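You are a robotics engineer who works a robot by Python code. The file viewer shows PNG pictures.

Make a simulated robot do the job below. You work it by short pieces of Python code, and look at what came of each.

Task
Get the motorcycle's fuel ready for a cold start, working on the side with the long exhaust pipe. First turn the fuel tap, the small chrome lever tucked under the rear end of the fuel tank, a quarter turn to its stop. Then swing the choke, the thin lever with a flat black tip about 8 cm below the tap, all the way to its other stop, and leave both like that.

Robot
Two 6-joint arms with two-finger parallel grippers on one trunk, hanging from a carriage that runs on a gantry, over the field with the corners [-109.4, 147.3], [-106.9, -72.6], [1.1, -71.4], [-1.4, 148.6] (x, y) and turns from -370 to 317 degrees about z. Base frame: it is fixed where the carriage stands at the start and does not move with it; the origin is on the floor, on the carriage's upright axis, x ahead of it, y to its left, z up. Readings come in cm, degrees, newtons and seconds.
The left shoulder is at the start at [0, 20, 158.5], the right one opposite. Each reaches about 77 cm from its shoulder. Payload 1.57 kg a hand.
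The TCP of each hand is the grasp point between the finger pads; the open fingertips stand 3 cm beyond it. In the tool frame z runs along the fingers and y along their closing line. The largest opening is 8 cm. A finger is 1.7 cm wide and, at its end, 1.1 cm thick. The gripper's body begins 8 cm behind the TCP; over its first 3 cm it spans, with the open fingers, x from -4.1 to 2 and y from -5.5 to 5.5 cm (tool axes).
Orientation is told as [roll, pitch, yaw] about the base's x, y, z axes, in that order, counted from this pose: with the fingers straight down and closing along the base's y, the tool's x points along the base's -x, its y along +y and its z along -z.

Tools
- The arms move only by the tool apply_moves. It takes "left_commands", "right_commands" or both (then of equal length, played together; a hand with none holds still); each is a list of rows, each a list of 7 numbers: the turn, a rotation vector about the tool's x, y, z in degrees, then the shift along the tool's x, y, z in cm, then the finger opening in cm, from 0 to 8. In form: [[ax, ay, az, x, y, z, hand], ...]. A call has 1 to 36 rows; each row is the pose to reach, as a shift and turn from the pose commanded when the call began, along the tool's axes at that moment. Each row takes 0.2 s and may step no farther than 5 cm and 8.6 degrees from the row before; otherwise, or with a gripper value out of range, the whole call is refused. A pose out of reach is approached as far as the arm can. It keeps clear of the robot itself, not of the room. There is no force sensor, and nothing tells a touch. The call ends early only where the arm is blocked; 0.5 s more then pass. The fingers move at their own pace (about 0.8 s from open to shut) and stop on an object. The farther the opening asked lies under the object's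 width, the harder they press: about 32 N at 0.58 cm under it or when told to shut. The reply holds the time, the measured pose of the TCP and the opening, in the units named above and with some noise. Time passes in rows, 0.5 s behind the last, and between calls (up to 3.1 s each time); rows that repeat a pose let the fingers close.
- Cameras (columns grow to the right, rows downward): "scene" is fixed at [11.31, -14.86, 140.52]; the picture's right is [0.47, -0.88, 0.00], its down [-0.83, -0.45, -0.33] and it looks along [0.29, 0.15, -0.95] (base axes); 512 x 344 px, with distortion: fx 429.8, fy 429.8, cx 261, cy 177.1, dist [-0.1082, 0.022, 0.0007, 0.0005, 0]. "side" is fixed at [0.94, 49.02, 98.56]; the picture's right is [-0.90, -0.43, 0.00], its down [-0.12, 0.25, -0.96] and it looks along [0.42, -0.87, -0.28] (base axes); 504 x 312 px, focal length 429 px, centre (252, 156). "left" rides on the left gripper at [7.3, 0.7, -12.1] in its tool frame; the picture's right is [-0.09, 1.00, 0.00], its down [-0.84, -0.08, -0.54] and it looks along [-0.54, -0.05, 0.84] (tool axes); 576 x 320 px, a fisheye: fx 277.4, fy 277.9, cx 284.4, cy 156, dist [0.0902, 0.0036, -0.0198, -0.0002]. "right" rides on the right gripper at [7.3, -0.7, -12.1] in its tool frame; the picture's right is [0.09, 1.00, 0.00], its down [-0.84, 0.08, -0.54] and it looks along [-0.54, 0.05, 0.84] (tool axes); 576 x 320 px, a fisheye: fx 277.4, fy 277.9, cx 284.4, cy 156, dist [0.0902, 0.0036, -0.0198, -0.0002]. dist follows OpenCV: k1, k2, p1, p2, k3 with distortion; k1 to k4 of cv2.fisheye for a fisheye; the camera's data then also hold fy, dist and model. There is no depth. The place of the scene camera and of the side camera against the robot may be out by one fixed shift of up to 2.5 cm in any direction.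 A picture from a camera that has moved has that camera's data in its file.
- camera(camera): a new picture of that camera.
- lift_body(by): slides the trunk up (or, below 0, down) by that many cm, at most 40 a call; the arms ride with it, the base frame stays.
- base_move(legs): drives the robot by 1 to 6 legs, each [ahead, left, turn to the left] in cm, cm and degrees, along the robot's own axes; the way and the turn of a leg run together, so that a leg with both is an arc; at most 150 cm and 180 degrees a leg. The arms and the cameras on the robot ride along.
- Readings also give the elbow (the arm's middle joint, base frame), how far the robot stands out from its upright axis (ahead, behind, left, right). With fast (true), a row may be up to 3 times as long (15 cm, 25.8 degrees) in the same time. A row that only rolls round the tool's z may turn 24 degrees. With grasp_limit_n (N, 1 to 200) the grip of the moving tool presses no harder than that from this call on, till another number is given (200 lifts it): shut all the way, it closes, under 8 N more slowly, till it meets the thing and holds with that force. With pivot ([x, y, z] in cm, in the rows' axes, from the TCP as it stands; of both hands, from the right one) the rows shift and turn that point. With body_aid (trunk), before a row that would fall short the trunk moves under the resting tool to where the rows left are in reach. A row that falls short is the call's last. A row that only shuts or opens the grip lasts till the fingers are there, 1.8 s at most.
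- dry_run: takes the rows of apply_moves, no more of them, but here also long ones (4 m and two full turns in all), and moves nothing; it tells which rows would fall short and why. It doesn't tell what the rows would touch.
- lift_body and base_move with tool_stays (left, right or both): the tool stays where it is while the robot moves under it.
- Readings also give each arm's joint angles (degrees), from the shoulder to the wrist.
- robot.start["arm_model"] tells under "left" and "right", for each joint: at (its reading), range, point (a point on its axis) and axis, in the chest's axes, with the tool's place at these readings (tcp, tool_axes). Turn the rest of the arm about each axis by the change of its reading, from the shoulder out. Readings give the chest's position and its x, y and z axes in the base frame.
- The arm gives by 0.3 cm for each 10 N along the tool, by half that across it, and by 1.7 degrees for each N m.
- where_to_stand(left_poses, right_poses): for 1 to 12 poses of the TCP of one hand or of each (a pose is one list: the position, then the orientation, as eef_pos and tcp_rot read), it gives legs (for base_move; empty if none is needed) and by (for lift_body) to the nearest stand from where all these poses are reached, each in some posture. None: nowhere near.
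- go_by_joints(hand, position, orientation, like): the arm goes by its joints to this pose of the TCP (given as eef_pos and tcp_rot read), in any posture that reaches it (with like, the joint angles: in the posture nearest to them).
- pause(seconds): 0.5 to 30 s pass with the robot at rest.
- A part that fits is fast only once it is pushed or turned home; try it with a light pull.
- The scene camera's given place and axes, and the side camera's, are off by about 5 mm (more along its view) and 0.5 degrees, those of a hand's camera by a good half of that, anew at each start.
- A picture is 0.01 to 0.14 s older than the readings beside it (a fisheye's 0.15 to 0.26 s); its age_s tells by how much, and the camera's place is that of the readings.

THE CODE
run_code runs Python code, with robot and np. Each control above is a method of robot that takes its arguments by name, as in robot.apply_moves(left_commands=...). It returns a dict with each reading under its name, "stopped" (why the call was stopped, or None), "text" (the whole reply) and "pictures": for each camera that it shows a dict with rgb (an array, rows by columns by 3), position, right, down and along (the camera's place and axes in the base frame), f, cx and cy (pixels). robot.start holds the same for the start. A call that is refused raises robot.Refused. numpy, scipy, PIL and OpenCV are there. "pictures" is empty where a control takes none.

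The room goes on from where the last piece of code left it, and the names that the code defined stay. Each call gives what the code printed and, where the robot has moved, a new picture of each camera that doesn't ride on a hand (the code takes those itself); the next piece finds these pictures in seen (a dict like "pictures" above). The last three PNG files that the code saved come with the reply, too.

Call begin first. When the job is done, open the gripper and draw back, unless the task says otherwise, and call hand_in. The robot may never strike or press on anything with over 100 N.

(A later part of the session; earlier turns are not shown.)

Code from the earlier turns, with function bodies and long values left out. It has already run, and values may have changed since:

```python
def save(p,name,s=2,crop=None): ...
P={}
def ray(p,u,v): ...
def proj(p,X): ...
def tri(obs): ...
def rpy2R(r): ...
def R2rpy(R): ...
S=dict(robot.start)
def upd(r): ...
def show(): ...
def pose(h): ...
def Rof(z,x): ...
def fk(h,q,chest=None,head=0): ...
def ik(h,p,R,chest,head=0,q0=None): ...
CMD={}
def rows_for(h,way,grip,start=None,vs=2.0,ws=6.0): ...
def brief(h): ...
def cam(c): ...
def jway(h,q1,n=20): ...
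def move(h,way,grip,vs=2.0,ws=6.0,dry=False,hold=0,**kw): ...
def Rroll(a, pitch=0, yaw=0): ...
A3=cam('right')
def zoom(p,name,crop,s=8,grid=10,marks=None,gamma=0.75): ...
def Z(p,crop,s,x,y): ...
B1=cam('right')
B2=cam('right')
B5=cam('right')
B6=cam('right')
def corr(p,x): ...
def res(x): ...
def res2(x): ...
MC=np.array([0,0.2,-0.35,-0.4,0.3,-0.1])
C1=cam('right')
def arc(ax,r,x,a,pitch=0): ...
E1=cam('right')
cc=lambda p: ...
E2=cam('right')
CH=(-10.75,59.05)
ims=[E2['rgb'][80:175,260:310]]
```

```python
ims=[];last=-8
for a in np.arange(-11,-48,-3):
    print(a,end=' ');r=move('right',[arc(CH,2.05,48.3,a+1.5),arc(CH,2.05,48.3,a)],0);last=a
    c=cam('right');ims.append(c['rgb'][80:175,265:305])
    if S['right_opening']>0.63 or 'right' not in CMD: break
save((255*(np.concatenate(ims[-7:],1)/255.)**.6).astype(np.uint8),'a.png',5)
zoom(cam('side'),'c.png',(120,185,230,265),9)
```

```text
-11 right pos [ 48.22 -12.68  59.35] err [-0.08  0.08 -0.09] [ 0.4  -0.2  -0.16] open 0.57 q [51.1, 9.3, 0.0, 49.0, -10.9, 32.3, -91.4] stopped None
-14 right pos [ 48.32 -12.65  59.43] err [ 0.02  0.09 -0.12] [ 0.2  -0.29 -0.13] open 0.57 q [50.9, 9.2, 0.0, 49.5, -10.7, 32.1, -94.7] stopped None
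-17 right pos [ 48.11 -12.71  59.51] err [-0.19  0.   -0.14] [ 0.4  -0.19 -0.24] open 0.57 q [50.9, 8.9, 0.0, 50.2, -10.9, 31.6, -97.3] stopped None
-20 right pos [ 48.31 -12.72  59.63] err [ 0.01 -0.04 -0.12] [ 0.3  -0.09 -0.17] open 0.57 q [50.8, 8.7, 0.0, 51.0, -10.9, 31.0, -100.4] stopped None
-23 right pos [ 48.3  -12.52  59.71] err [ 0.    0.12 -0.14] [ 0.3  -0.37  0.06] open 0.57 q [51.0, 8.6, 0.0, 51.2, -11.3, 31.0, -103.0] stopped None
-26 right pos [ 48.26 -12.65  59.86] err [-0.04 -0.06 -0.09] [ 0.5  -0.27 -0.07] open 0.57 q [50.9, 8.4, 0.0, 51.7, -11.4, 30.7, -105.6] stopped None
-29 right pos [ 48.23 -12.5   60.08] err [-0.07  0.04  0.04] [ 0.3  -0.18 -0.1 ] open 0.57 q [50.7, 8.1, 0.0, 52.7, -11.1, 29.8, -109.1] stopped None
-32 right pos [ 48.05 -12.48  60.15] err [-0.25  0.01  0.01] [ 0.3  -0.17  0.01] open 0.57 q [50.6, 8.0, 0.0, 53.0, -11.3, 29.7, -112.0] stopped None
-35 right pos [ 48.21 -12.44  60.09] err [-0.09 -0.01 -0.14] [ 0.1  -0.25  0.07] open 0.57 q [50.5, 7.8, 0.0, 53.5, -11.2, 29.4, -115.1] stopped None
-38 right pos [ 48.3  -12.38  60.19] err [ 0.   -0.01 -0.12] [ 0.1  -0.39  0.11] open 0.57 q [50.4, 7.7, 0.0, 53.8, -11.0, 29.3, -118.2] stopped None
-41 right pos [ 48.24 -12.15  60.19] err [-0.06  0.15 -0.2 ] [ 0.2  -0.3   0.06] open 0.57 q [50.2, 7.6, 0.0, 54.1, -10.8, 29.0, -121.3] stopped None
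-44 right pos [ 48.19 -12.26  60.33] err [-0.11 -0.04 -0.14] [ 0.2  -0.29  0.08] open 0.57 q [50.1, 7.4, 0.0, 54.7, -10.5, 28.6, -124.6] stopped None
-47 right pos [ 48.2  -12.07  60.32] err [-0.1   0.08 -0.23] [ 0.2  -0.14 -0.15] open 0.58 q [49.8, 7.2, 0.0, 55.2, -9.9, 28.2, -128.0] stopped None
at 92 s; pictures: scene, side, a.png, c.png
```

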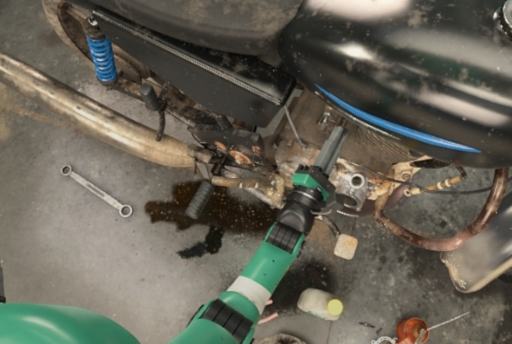

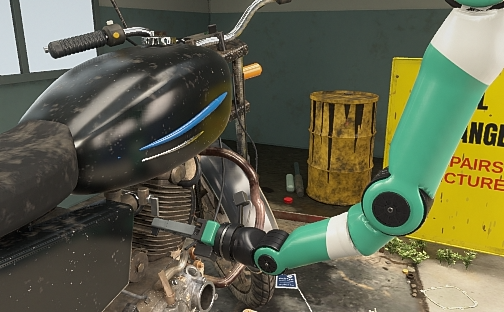

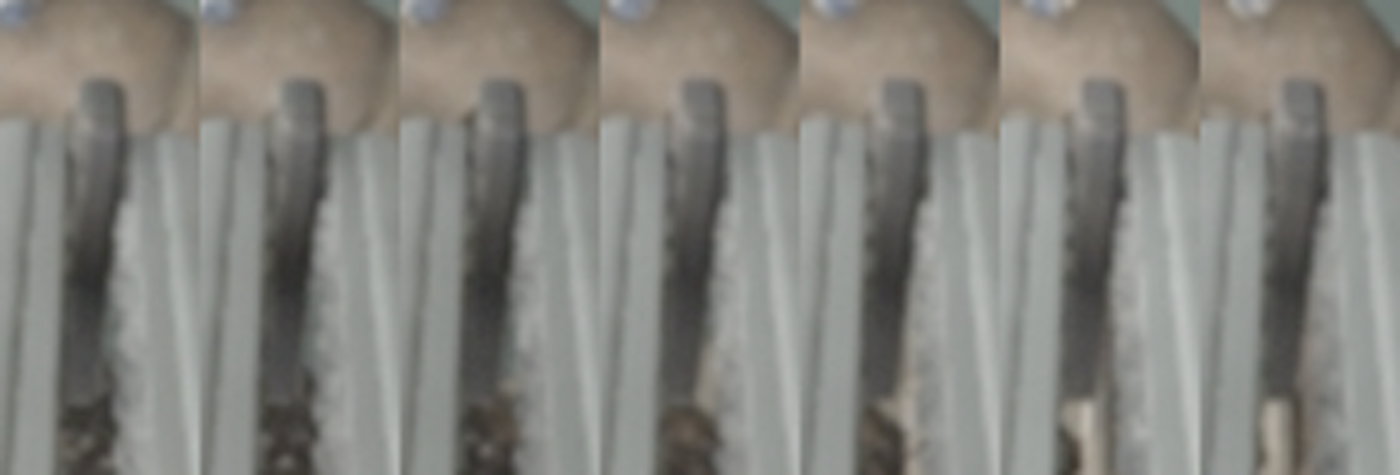

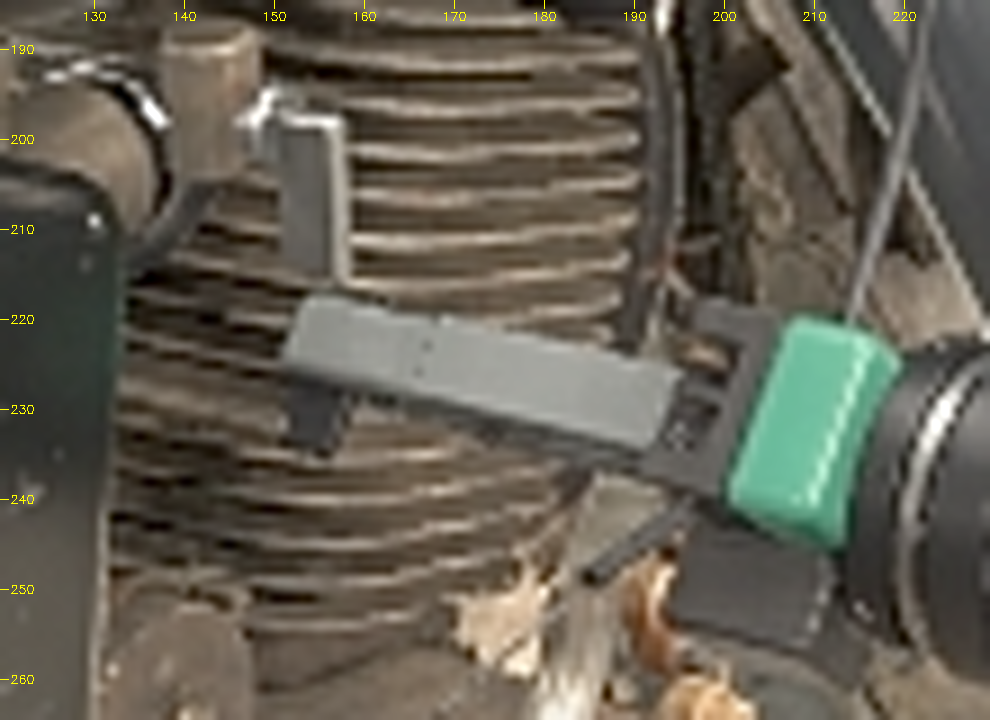

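```python
ims=ims[-2:]
for a in np.arange(-49,-76,-2):
    print(a,end=' ');r=move('right',[arc(CH,2.05,48.3,a+1),arc(CH,2.05,48.3,a)],0);last=a
    c=cam('right');ims.append(c['rgb'][80:175,265:305])
    if S['right_opening']>0.65 or 'right' not in CMD: break
save((255*(np.concatenate(ims[-7:],1)/255.)**.6).astype(np.uint8),'a.png',5)
zoom(cam('side'),'c.png',(120,185,230,265),9)
```

```text
-49 right pos [ 48.2  -12.02  60.36] err [-0.1   0.07 -0.24] [ 0.3  -0.33  0.08] open 0.57 q [49.9, 7.3, 0.0, 55.2, -10.3, 28.3, -129.6] stopped None
-51 right pos [ 48.18 -12.09  60.53] err [-0.12 -0.05 -0.11] [ 0.6  -0.13 -0.15] open 0.58 q [49.7, 7.0, 0.0, 55.9, -9.6, 27.6, -131.7] stopped None
-53 right pos [ 48.18 -12.1   60.54] err [-0.12 -0.12 -0.15] [ 1.   -0.12  0.06] open 0.7 q [49.7, 7.0, 0.0, 56.0, -9.9, 27.5, -133.2] stopped None
at 95 s; pictures: scene, side, a.png, c.png
```

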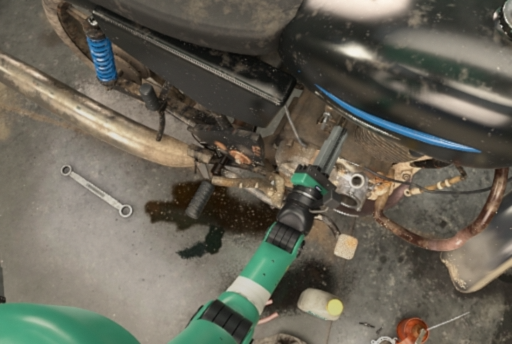

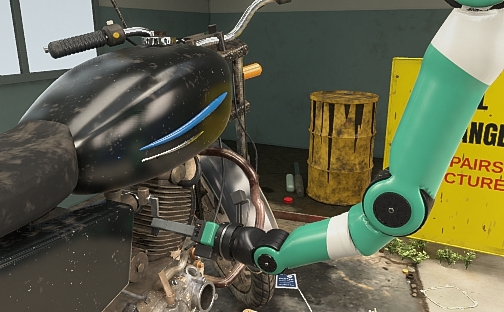

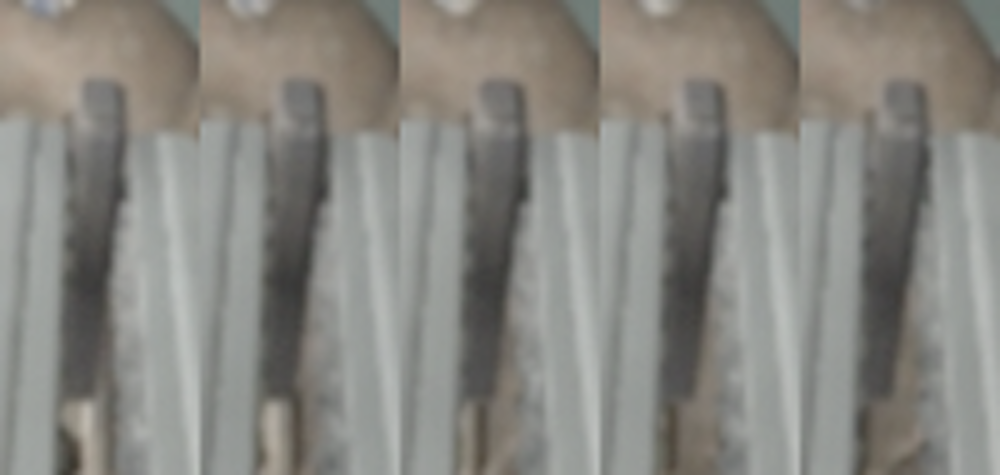

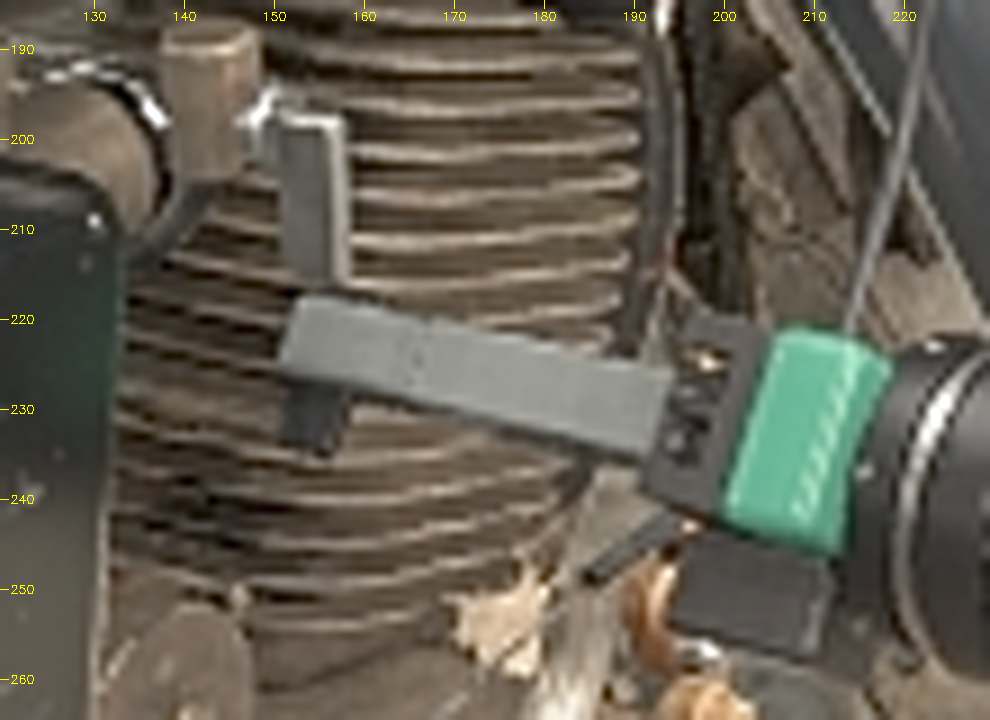

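```python
ims=ims[-3:]
for a in (-55,-57):
    print(a,end=' ');r=move('right',[arc(CH,2.05,48.3,a+1),arc(CH,2.05,48.3,a)],0);last=a
    c=cam('right');ims.append(c['rgb'][80:175,265:305])
save((255*(np.concatenate(ims[-7:],1)/255.)**.6).astype(np.uint8),'a.png',6)
zoom(cam('side'),'c.png',(120,185,230,265),9)
```

```text
-55 right pos [ 48.18 -12.11  60.55] err [-0.12 -0.18 -0.18] [ 0.8  -0.12  0.06] open 0.72 q [49.7, 7.1, 0.0, 55.9, -10.0, 27.5, -135.2] stopped None
-57 right pos [ 48.17 -12.1   60.57] err [-0.13 -0.23 -0.2 ] [ 0.9   0.28 -0.22] open 0.78 q [49.3, 6.8, 0.0, 56.8, -8.8, 26.5, -138.2] stopped None
at 96 s; pictures: scene, side, a.png, c.png
```

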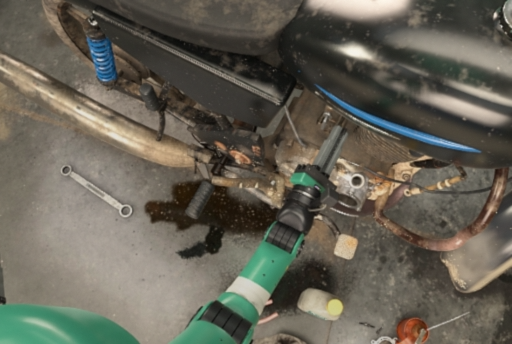

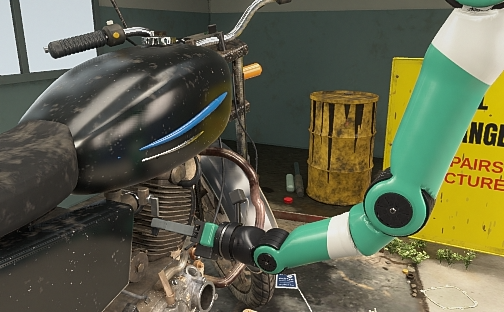

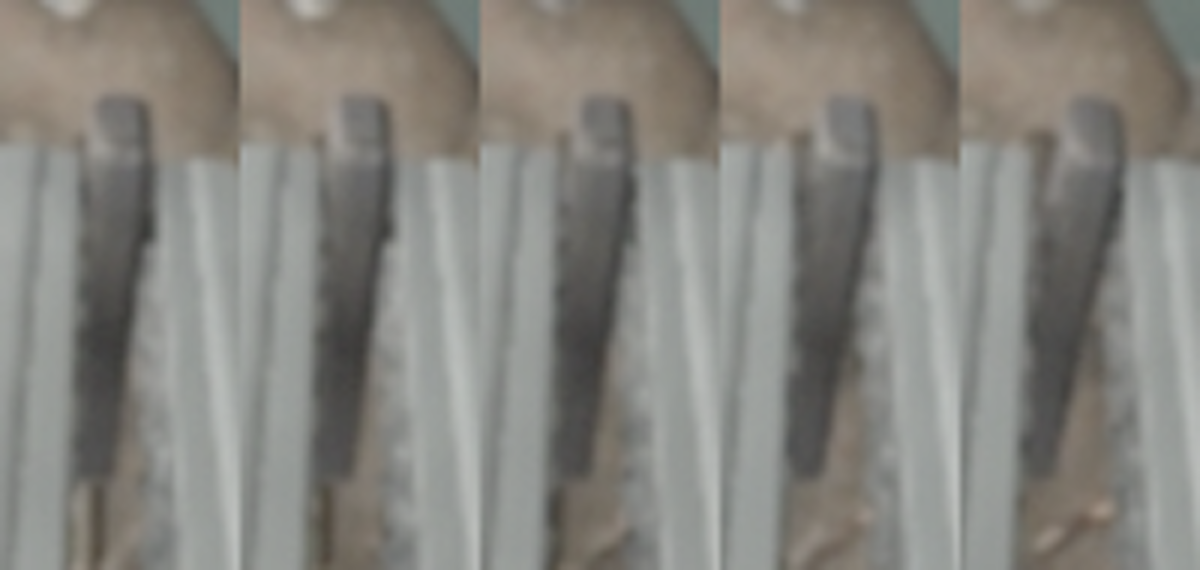

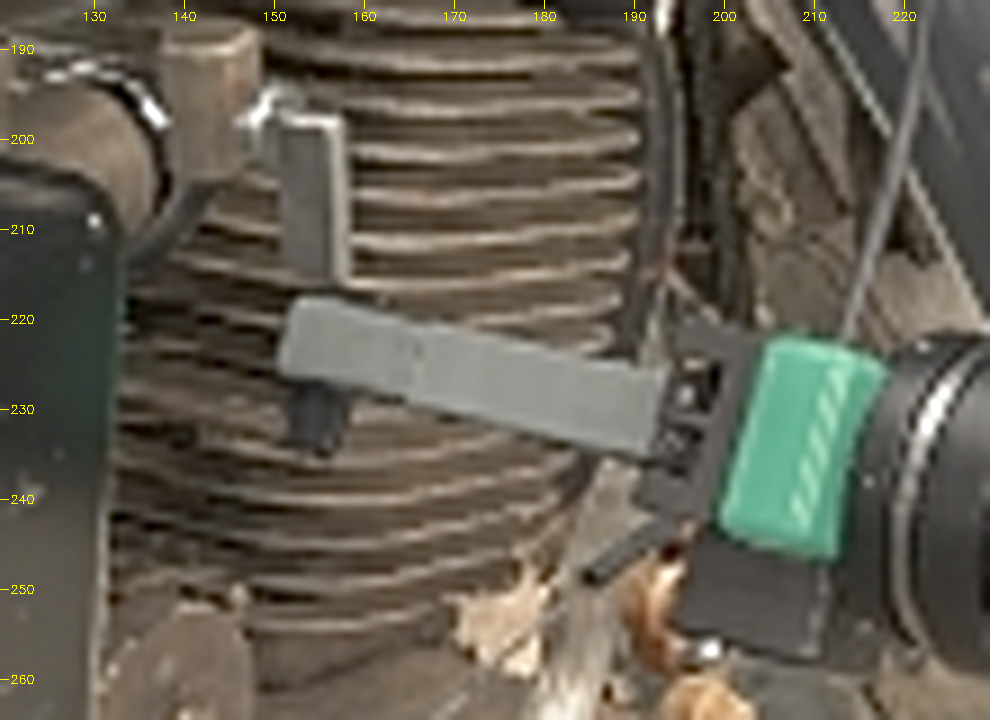

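```python
move('right',[arc(CH,2.05,48.3,-54)],1.9,hold=5)
move('right',[arc(CH,2.05,48.3,-52)],1.9)
move('right',[arc(CH,2.05,41,-52)],1.9,vs=.8)
move('right',[((40,-8.5,61.5),Rroll(-90))],6,vs=1,hold=2)
F1=cam('right');zoom(F1,'a.png',(190,5,340,110),7)
zoom(cam('side'),'c.png',(120,175,230,255),9)
```

```text
right pos [ 48.14 -12.06  60.69] err [-0.16 -0.11 -0.02] [-0.2  -0.29 -0.39] open 1.86 q [49.4, 6.8, 0.0, 56.6, -8.8, 27.2, -136.2] stopped None
right pos [ 48.36 -12.12  60.6 ] err [ 0.06 -0.11 -0.07] [ 0.2  -0.25 -0.19] open 1.86 q [49.4, 6.9, 0.0, 56.2, -8.7, 27.4, -134.1] stopped None
right pos [ 41.16 -12.18  60.6 ] err [ 0.16 -0.17 -0.07] [ 0.1  -0.25 -0.19] open 1.86 q [51.1, -7.7, 0.0, 73.0, -13.3, 25.6, -129.7] stopped None
right pos [40.06 -8.65 61.48] err [ 0.06 -0.15 -0.02] [ 0.1  0.1 -0.3] open 6.06 q [40.3, -10.8, 0.0, 78.4, 13.3, 22.9, -102.2] stopped None
at 103 s; pictures: scene, side, a.png, c.png
```

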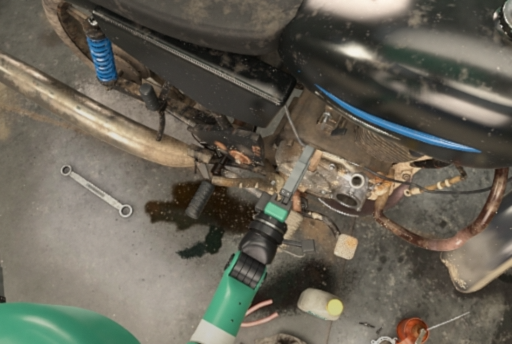

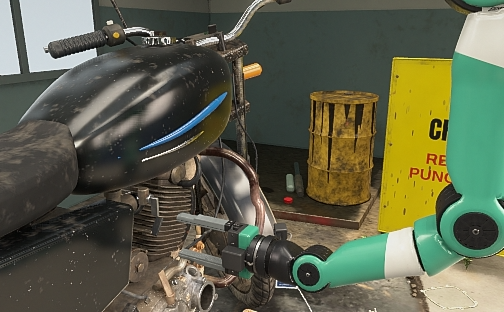

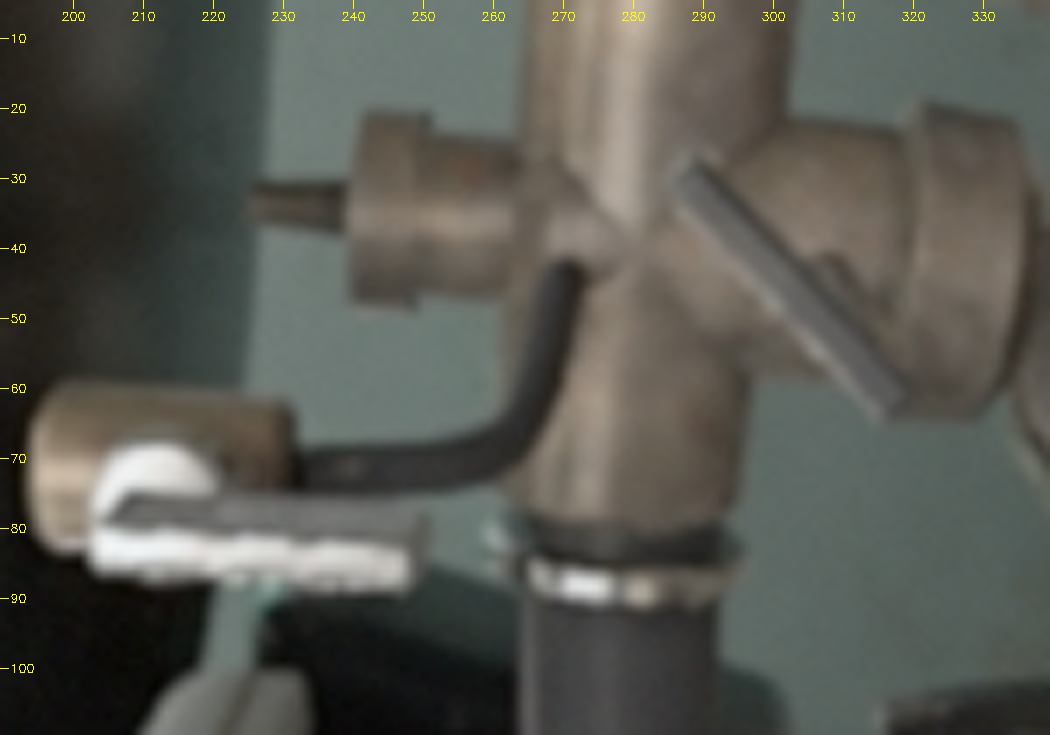

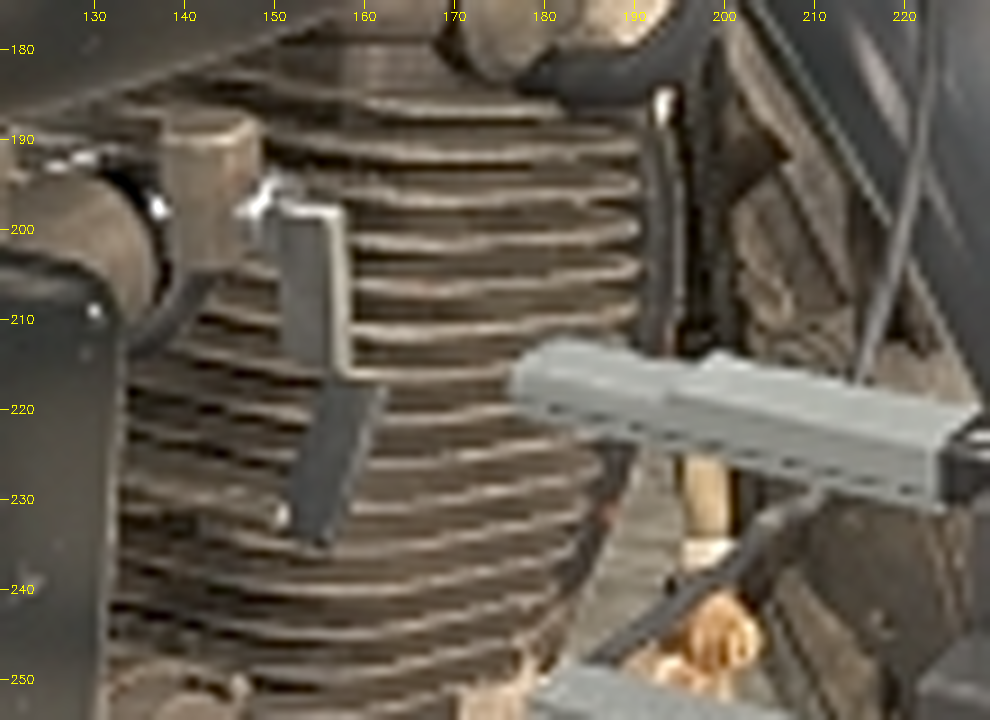

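```python
def onx(p,u,v,x):
    o,d=ray(cc(p),u,v);return o+d*(x-o[0])/d[0]
def ang(p,a,b,x):
    d=onx(p,*b,x)-onx(p,*a,x);return np.degrees(np.arctan2(d[2],-d[1])),np.linalg.norm(d)
print('tap before',ang(B1,(322,96),(329.5,48),47.7),'after',ang(F1,(202.5,83.3),(248,86),47.7))
print('choke before',ang(B1,(420,75),(430,31),50),'after',ang(F1,(317.5,63),(287,29),50))
upd(robot.pause(seconds=5));F2=cam('right');zoom(F2,'a.png',(190,5,340,110),7)
move('right',[((33,-9.5,62),Rroll(-90))],8,vs=1.5)
r=upd(robot.base_move(legs=[[-10,10,0]]));r=upd(robot.lift_body(by=20));CMD.clear();print(r['text'])
zoom(cam('side'),'c.png',(120,175,230,255),9)
```

```text
tap before (np.float64(0.5835261545638234), np.float64(3.540530142627423)) after (np.float64(-89.69995113272898), np.float64(3.5247687868846382))
choke before (np.float64(3.0488147404281296), np.float64(3.6940004157467032)) after (np.float64(48.05109815060297), np.float64(3.6840649819103533))
right pos [33.02 -9.48 62.12] err [0.02 0.02 0.12] [-0.   0.  -0.3] open 8.01 q [41.8, -23.5, 0.0, 89.4, 8.9, 24.4, -98.2] stopped None
clock: 114.3
left_eef_pos: [-21.87, 39.07, 77.12]
left_tcp_rot: [0.4, -83.3, 45.1]
left_opening: 8.02
left_joint angles: [-0.9, -26.9, 0.0, 84.3, 2.5, 25.8, -2.2]
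left_elbow: [-50.42, 10.48, 95.2]
right_eef_pos: [19.23, -9.49, 82.02]
right_tcp_rot: [-90.0, 0.0, 89.8]
right_opening: 8.01
right_joint angles: [42.0, -23.5, 0.0, 89.4, 8.4, 24.3, -97.7]
right_elbow: [-23.36, -10.55, 94.49]
trunk travel left (down, up): [-23.8, 39.8]
robot x, y, heading: [-28.7, 3.84, 45.1]
stands out: [32.7, 17.0, 26.4, 46.2]
chest position: [-28.72, 4.09, 123.76]
chest axes: [[0.7045, 0.7097, -0.0001], [-0.7097, 0.7045, 0.0], [0.0, 0.0, 1.0]]
at 114 s; pictures: scene, side, a.png, c.png
```

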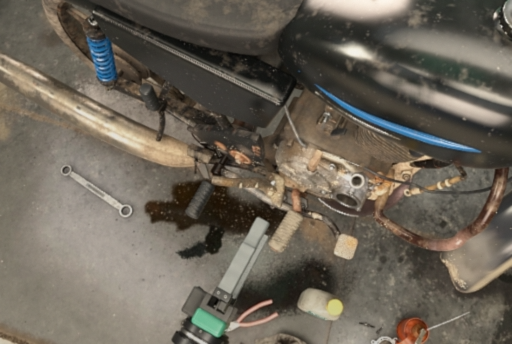

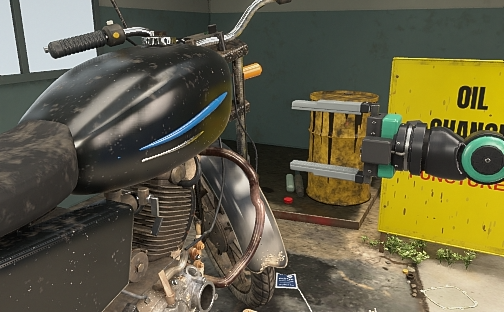

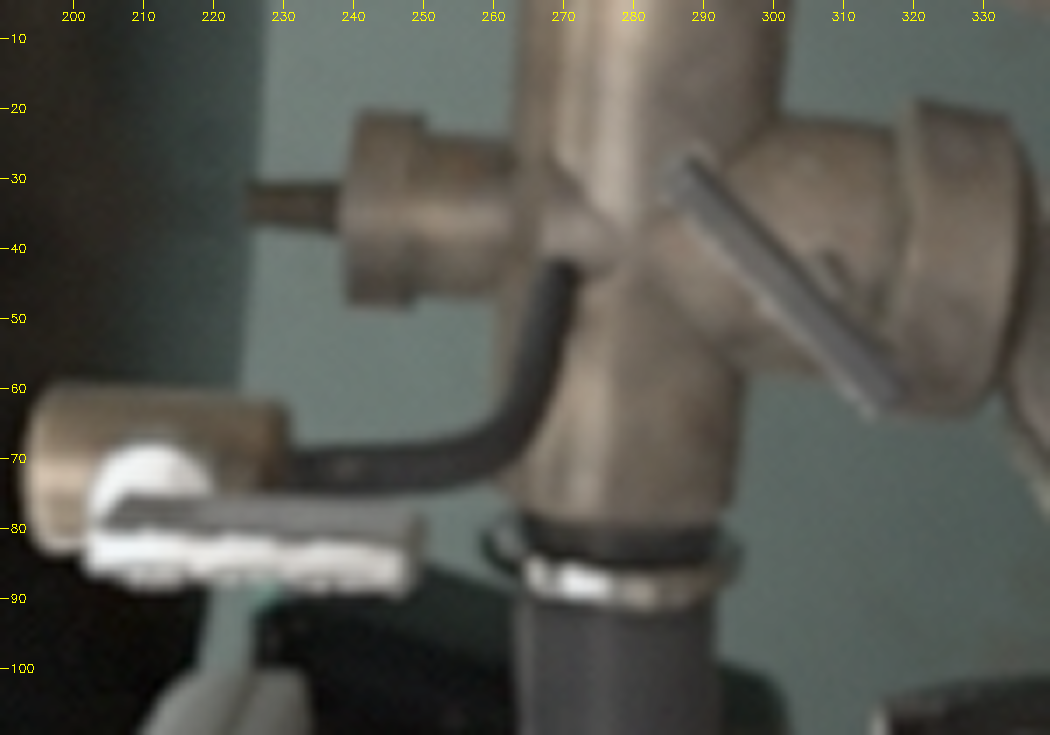

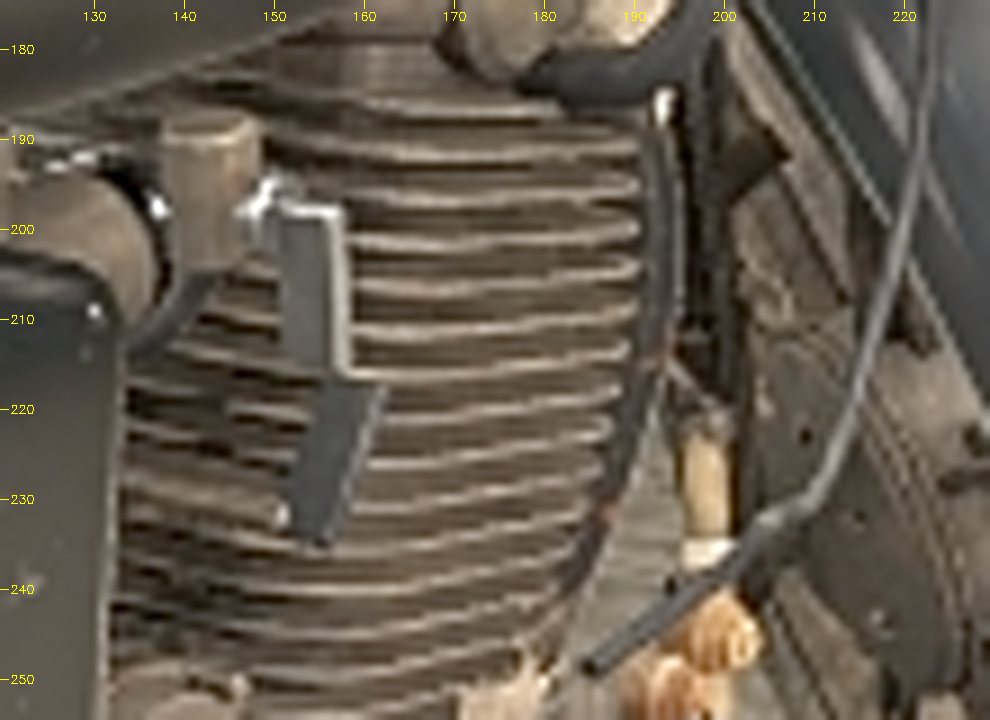

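```python
print('pressed on stop',ang(c,(277.3,158.3),(285.5,107),50))
print('start, in grip',ang(E2,(281.5,160),(283.7,106),50),'start, free',ang(E1,(279.5,132.5),(283.8,84.5),50))
pts=[np.array([50,-10.75,59.05])+t*np.array([0,-np.cos(np.radians(a)),np.sin(np.radians(a))]) for a in (50,) for t in np.linspace(-.3,3.4,6)]
zoom(cc(F2),'a.png',(275,15,335,75),14,marks=pts)
zoom(cc(c),'b.png',(255,90,315,170),12,marks=pts)
```

```text
pressed on stop (np.float64(53.255569041132546), np.float64(3.4219277976624363))
start, in grip (np.float64(3.185544438513717), np.float64(3.6140050353901083)) start, free (np.float64(0.46868796572003874), np.float64(3.662151841687708))
at 114 s; pictures: a.png, b.png
```

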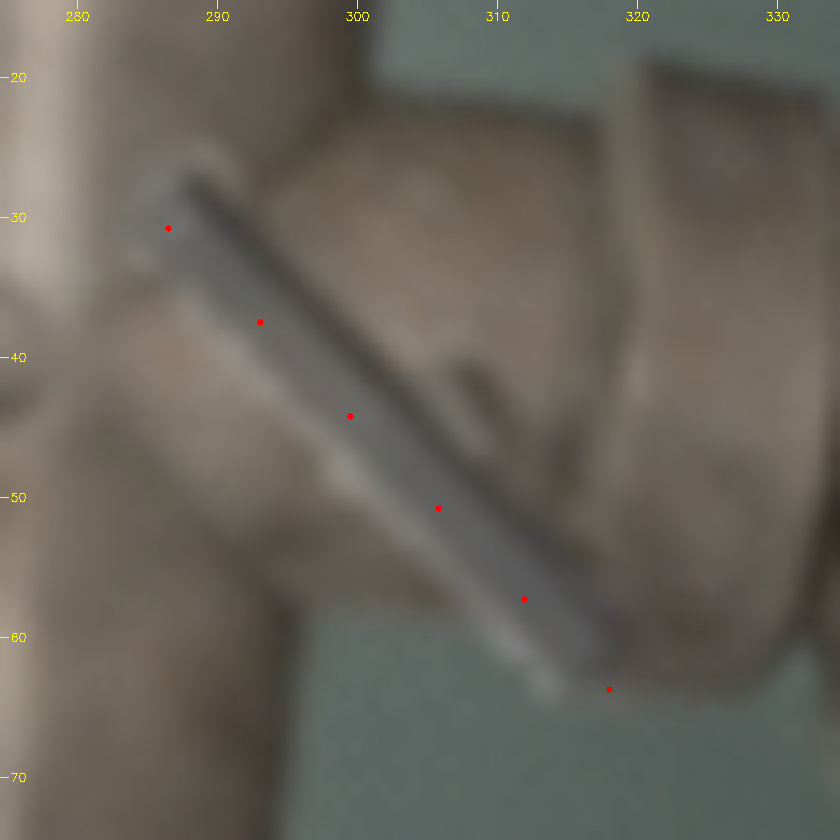

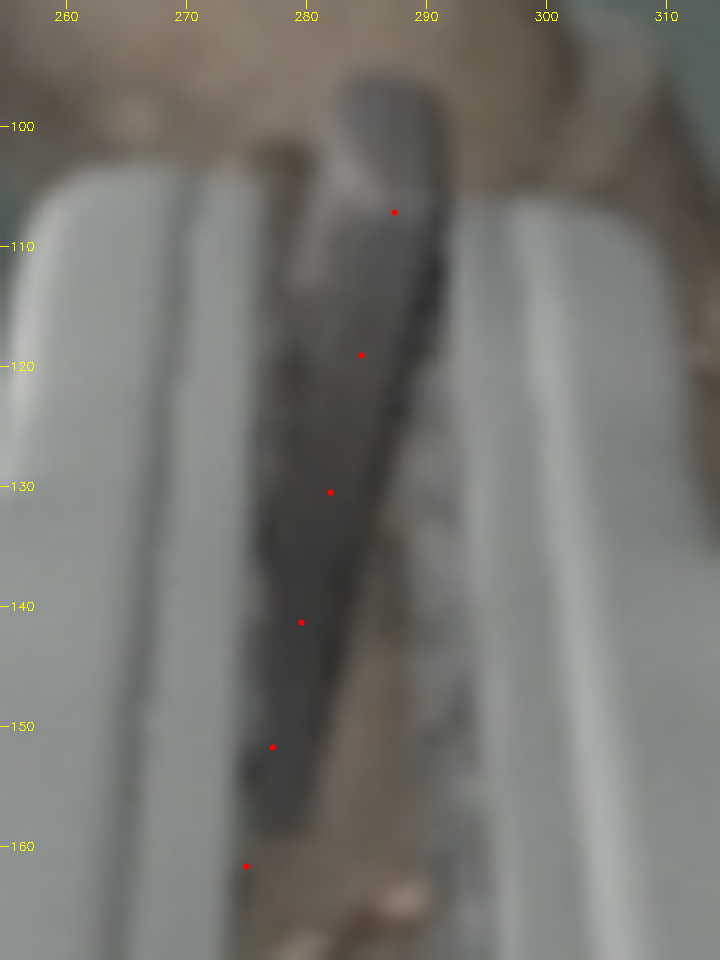

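Request:
hand_in()

```text
Handed in.
```

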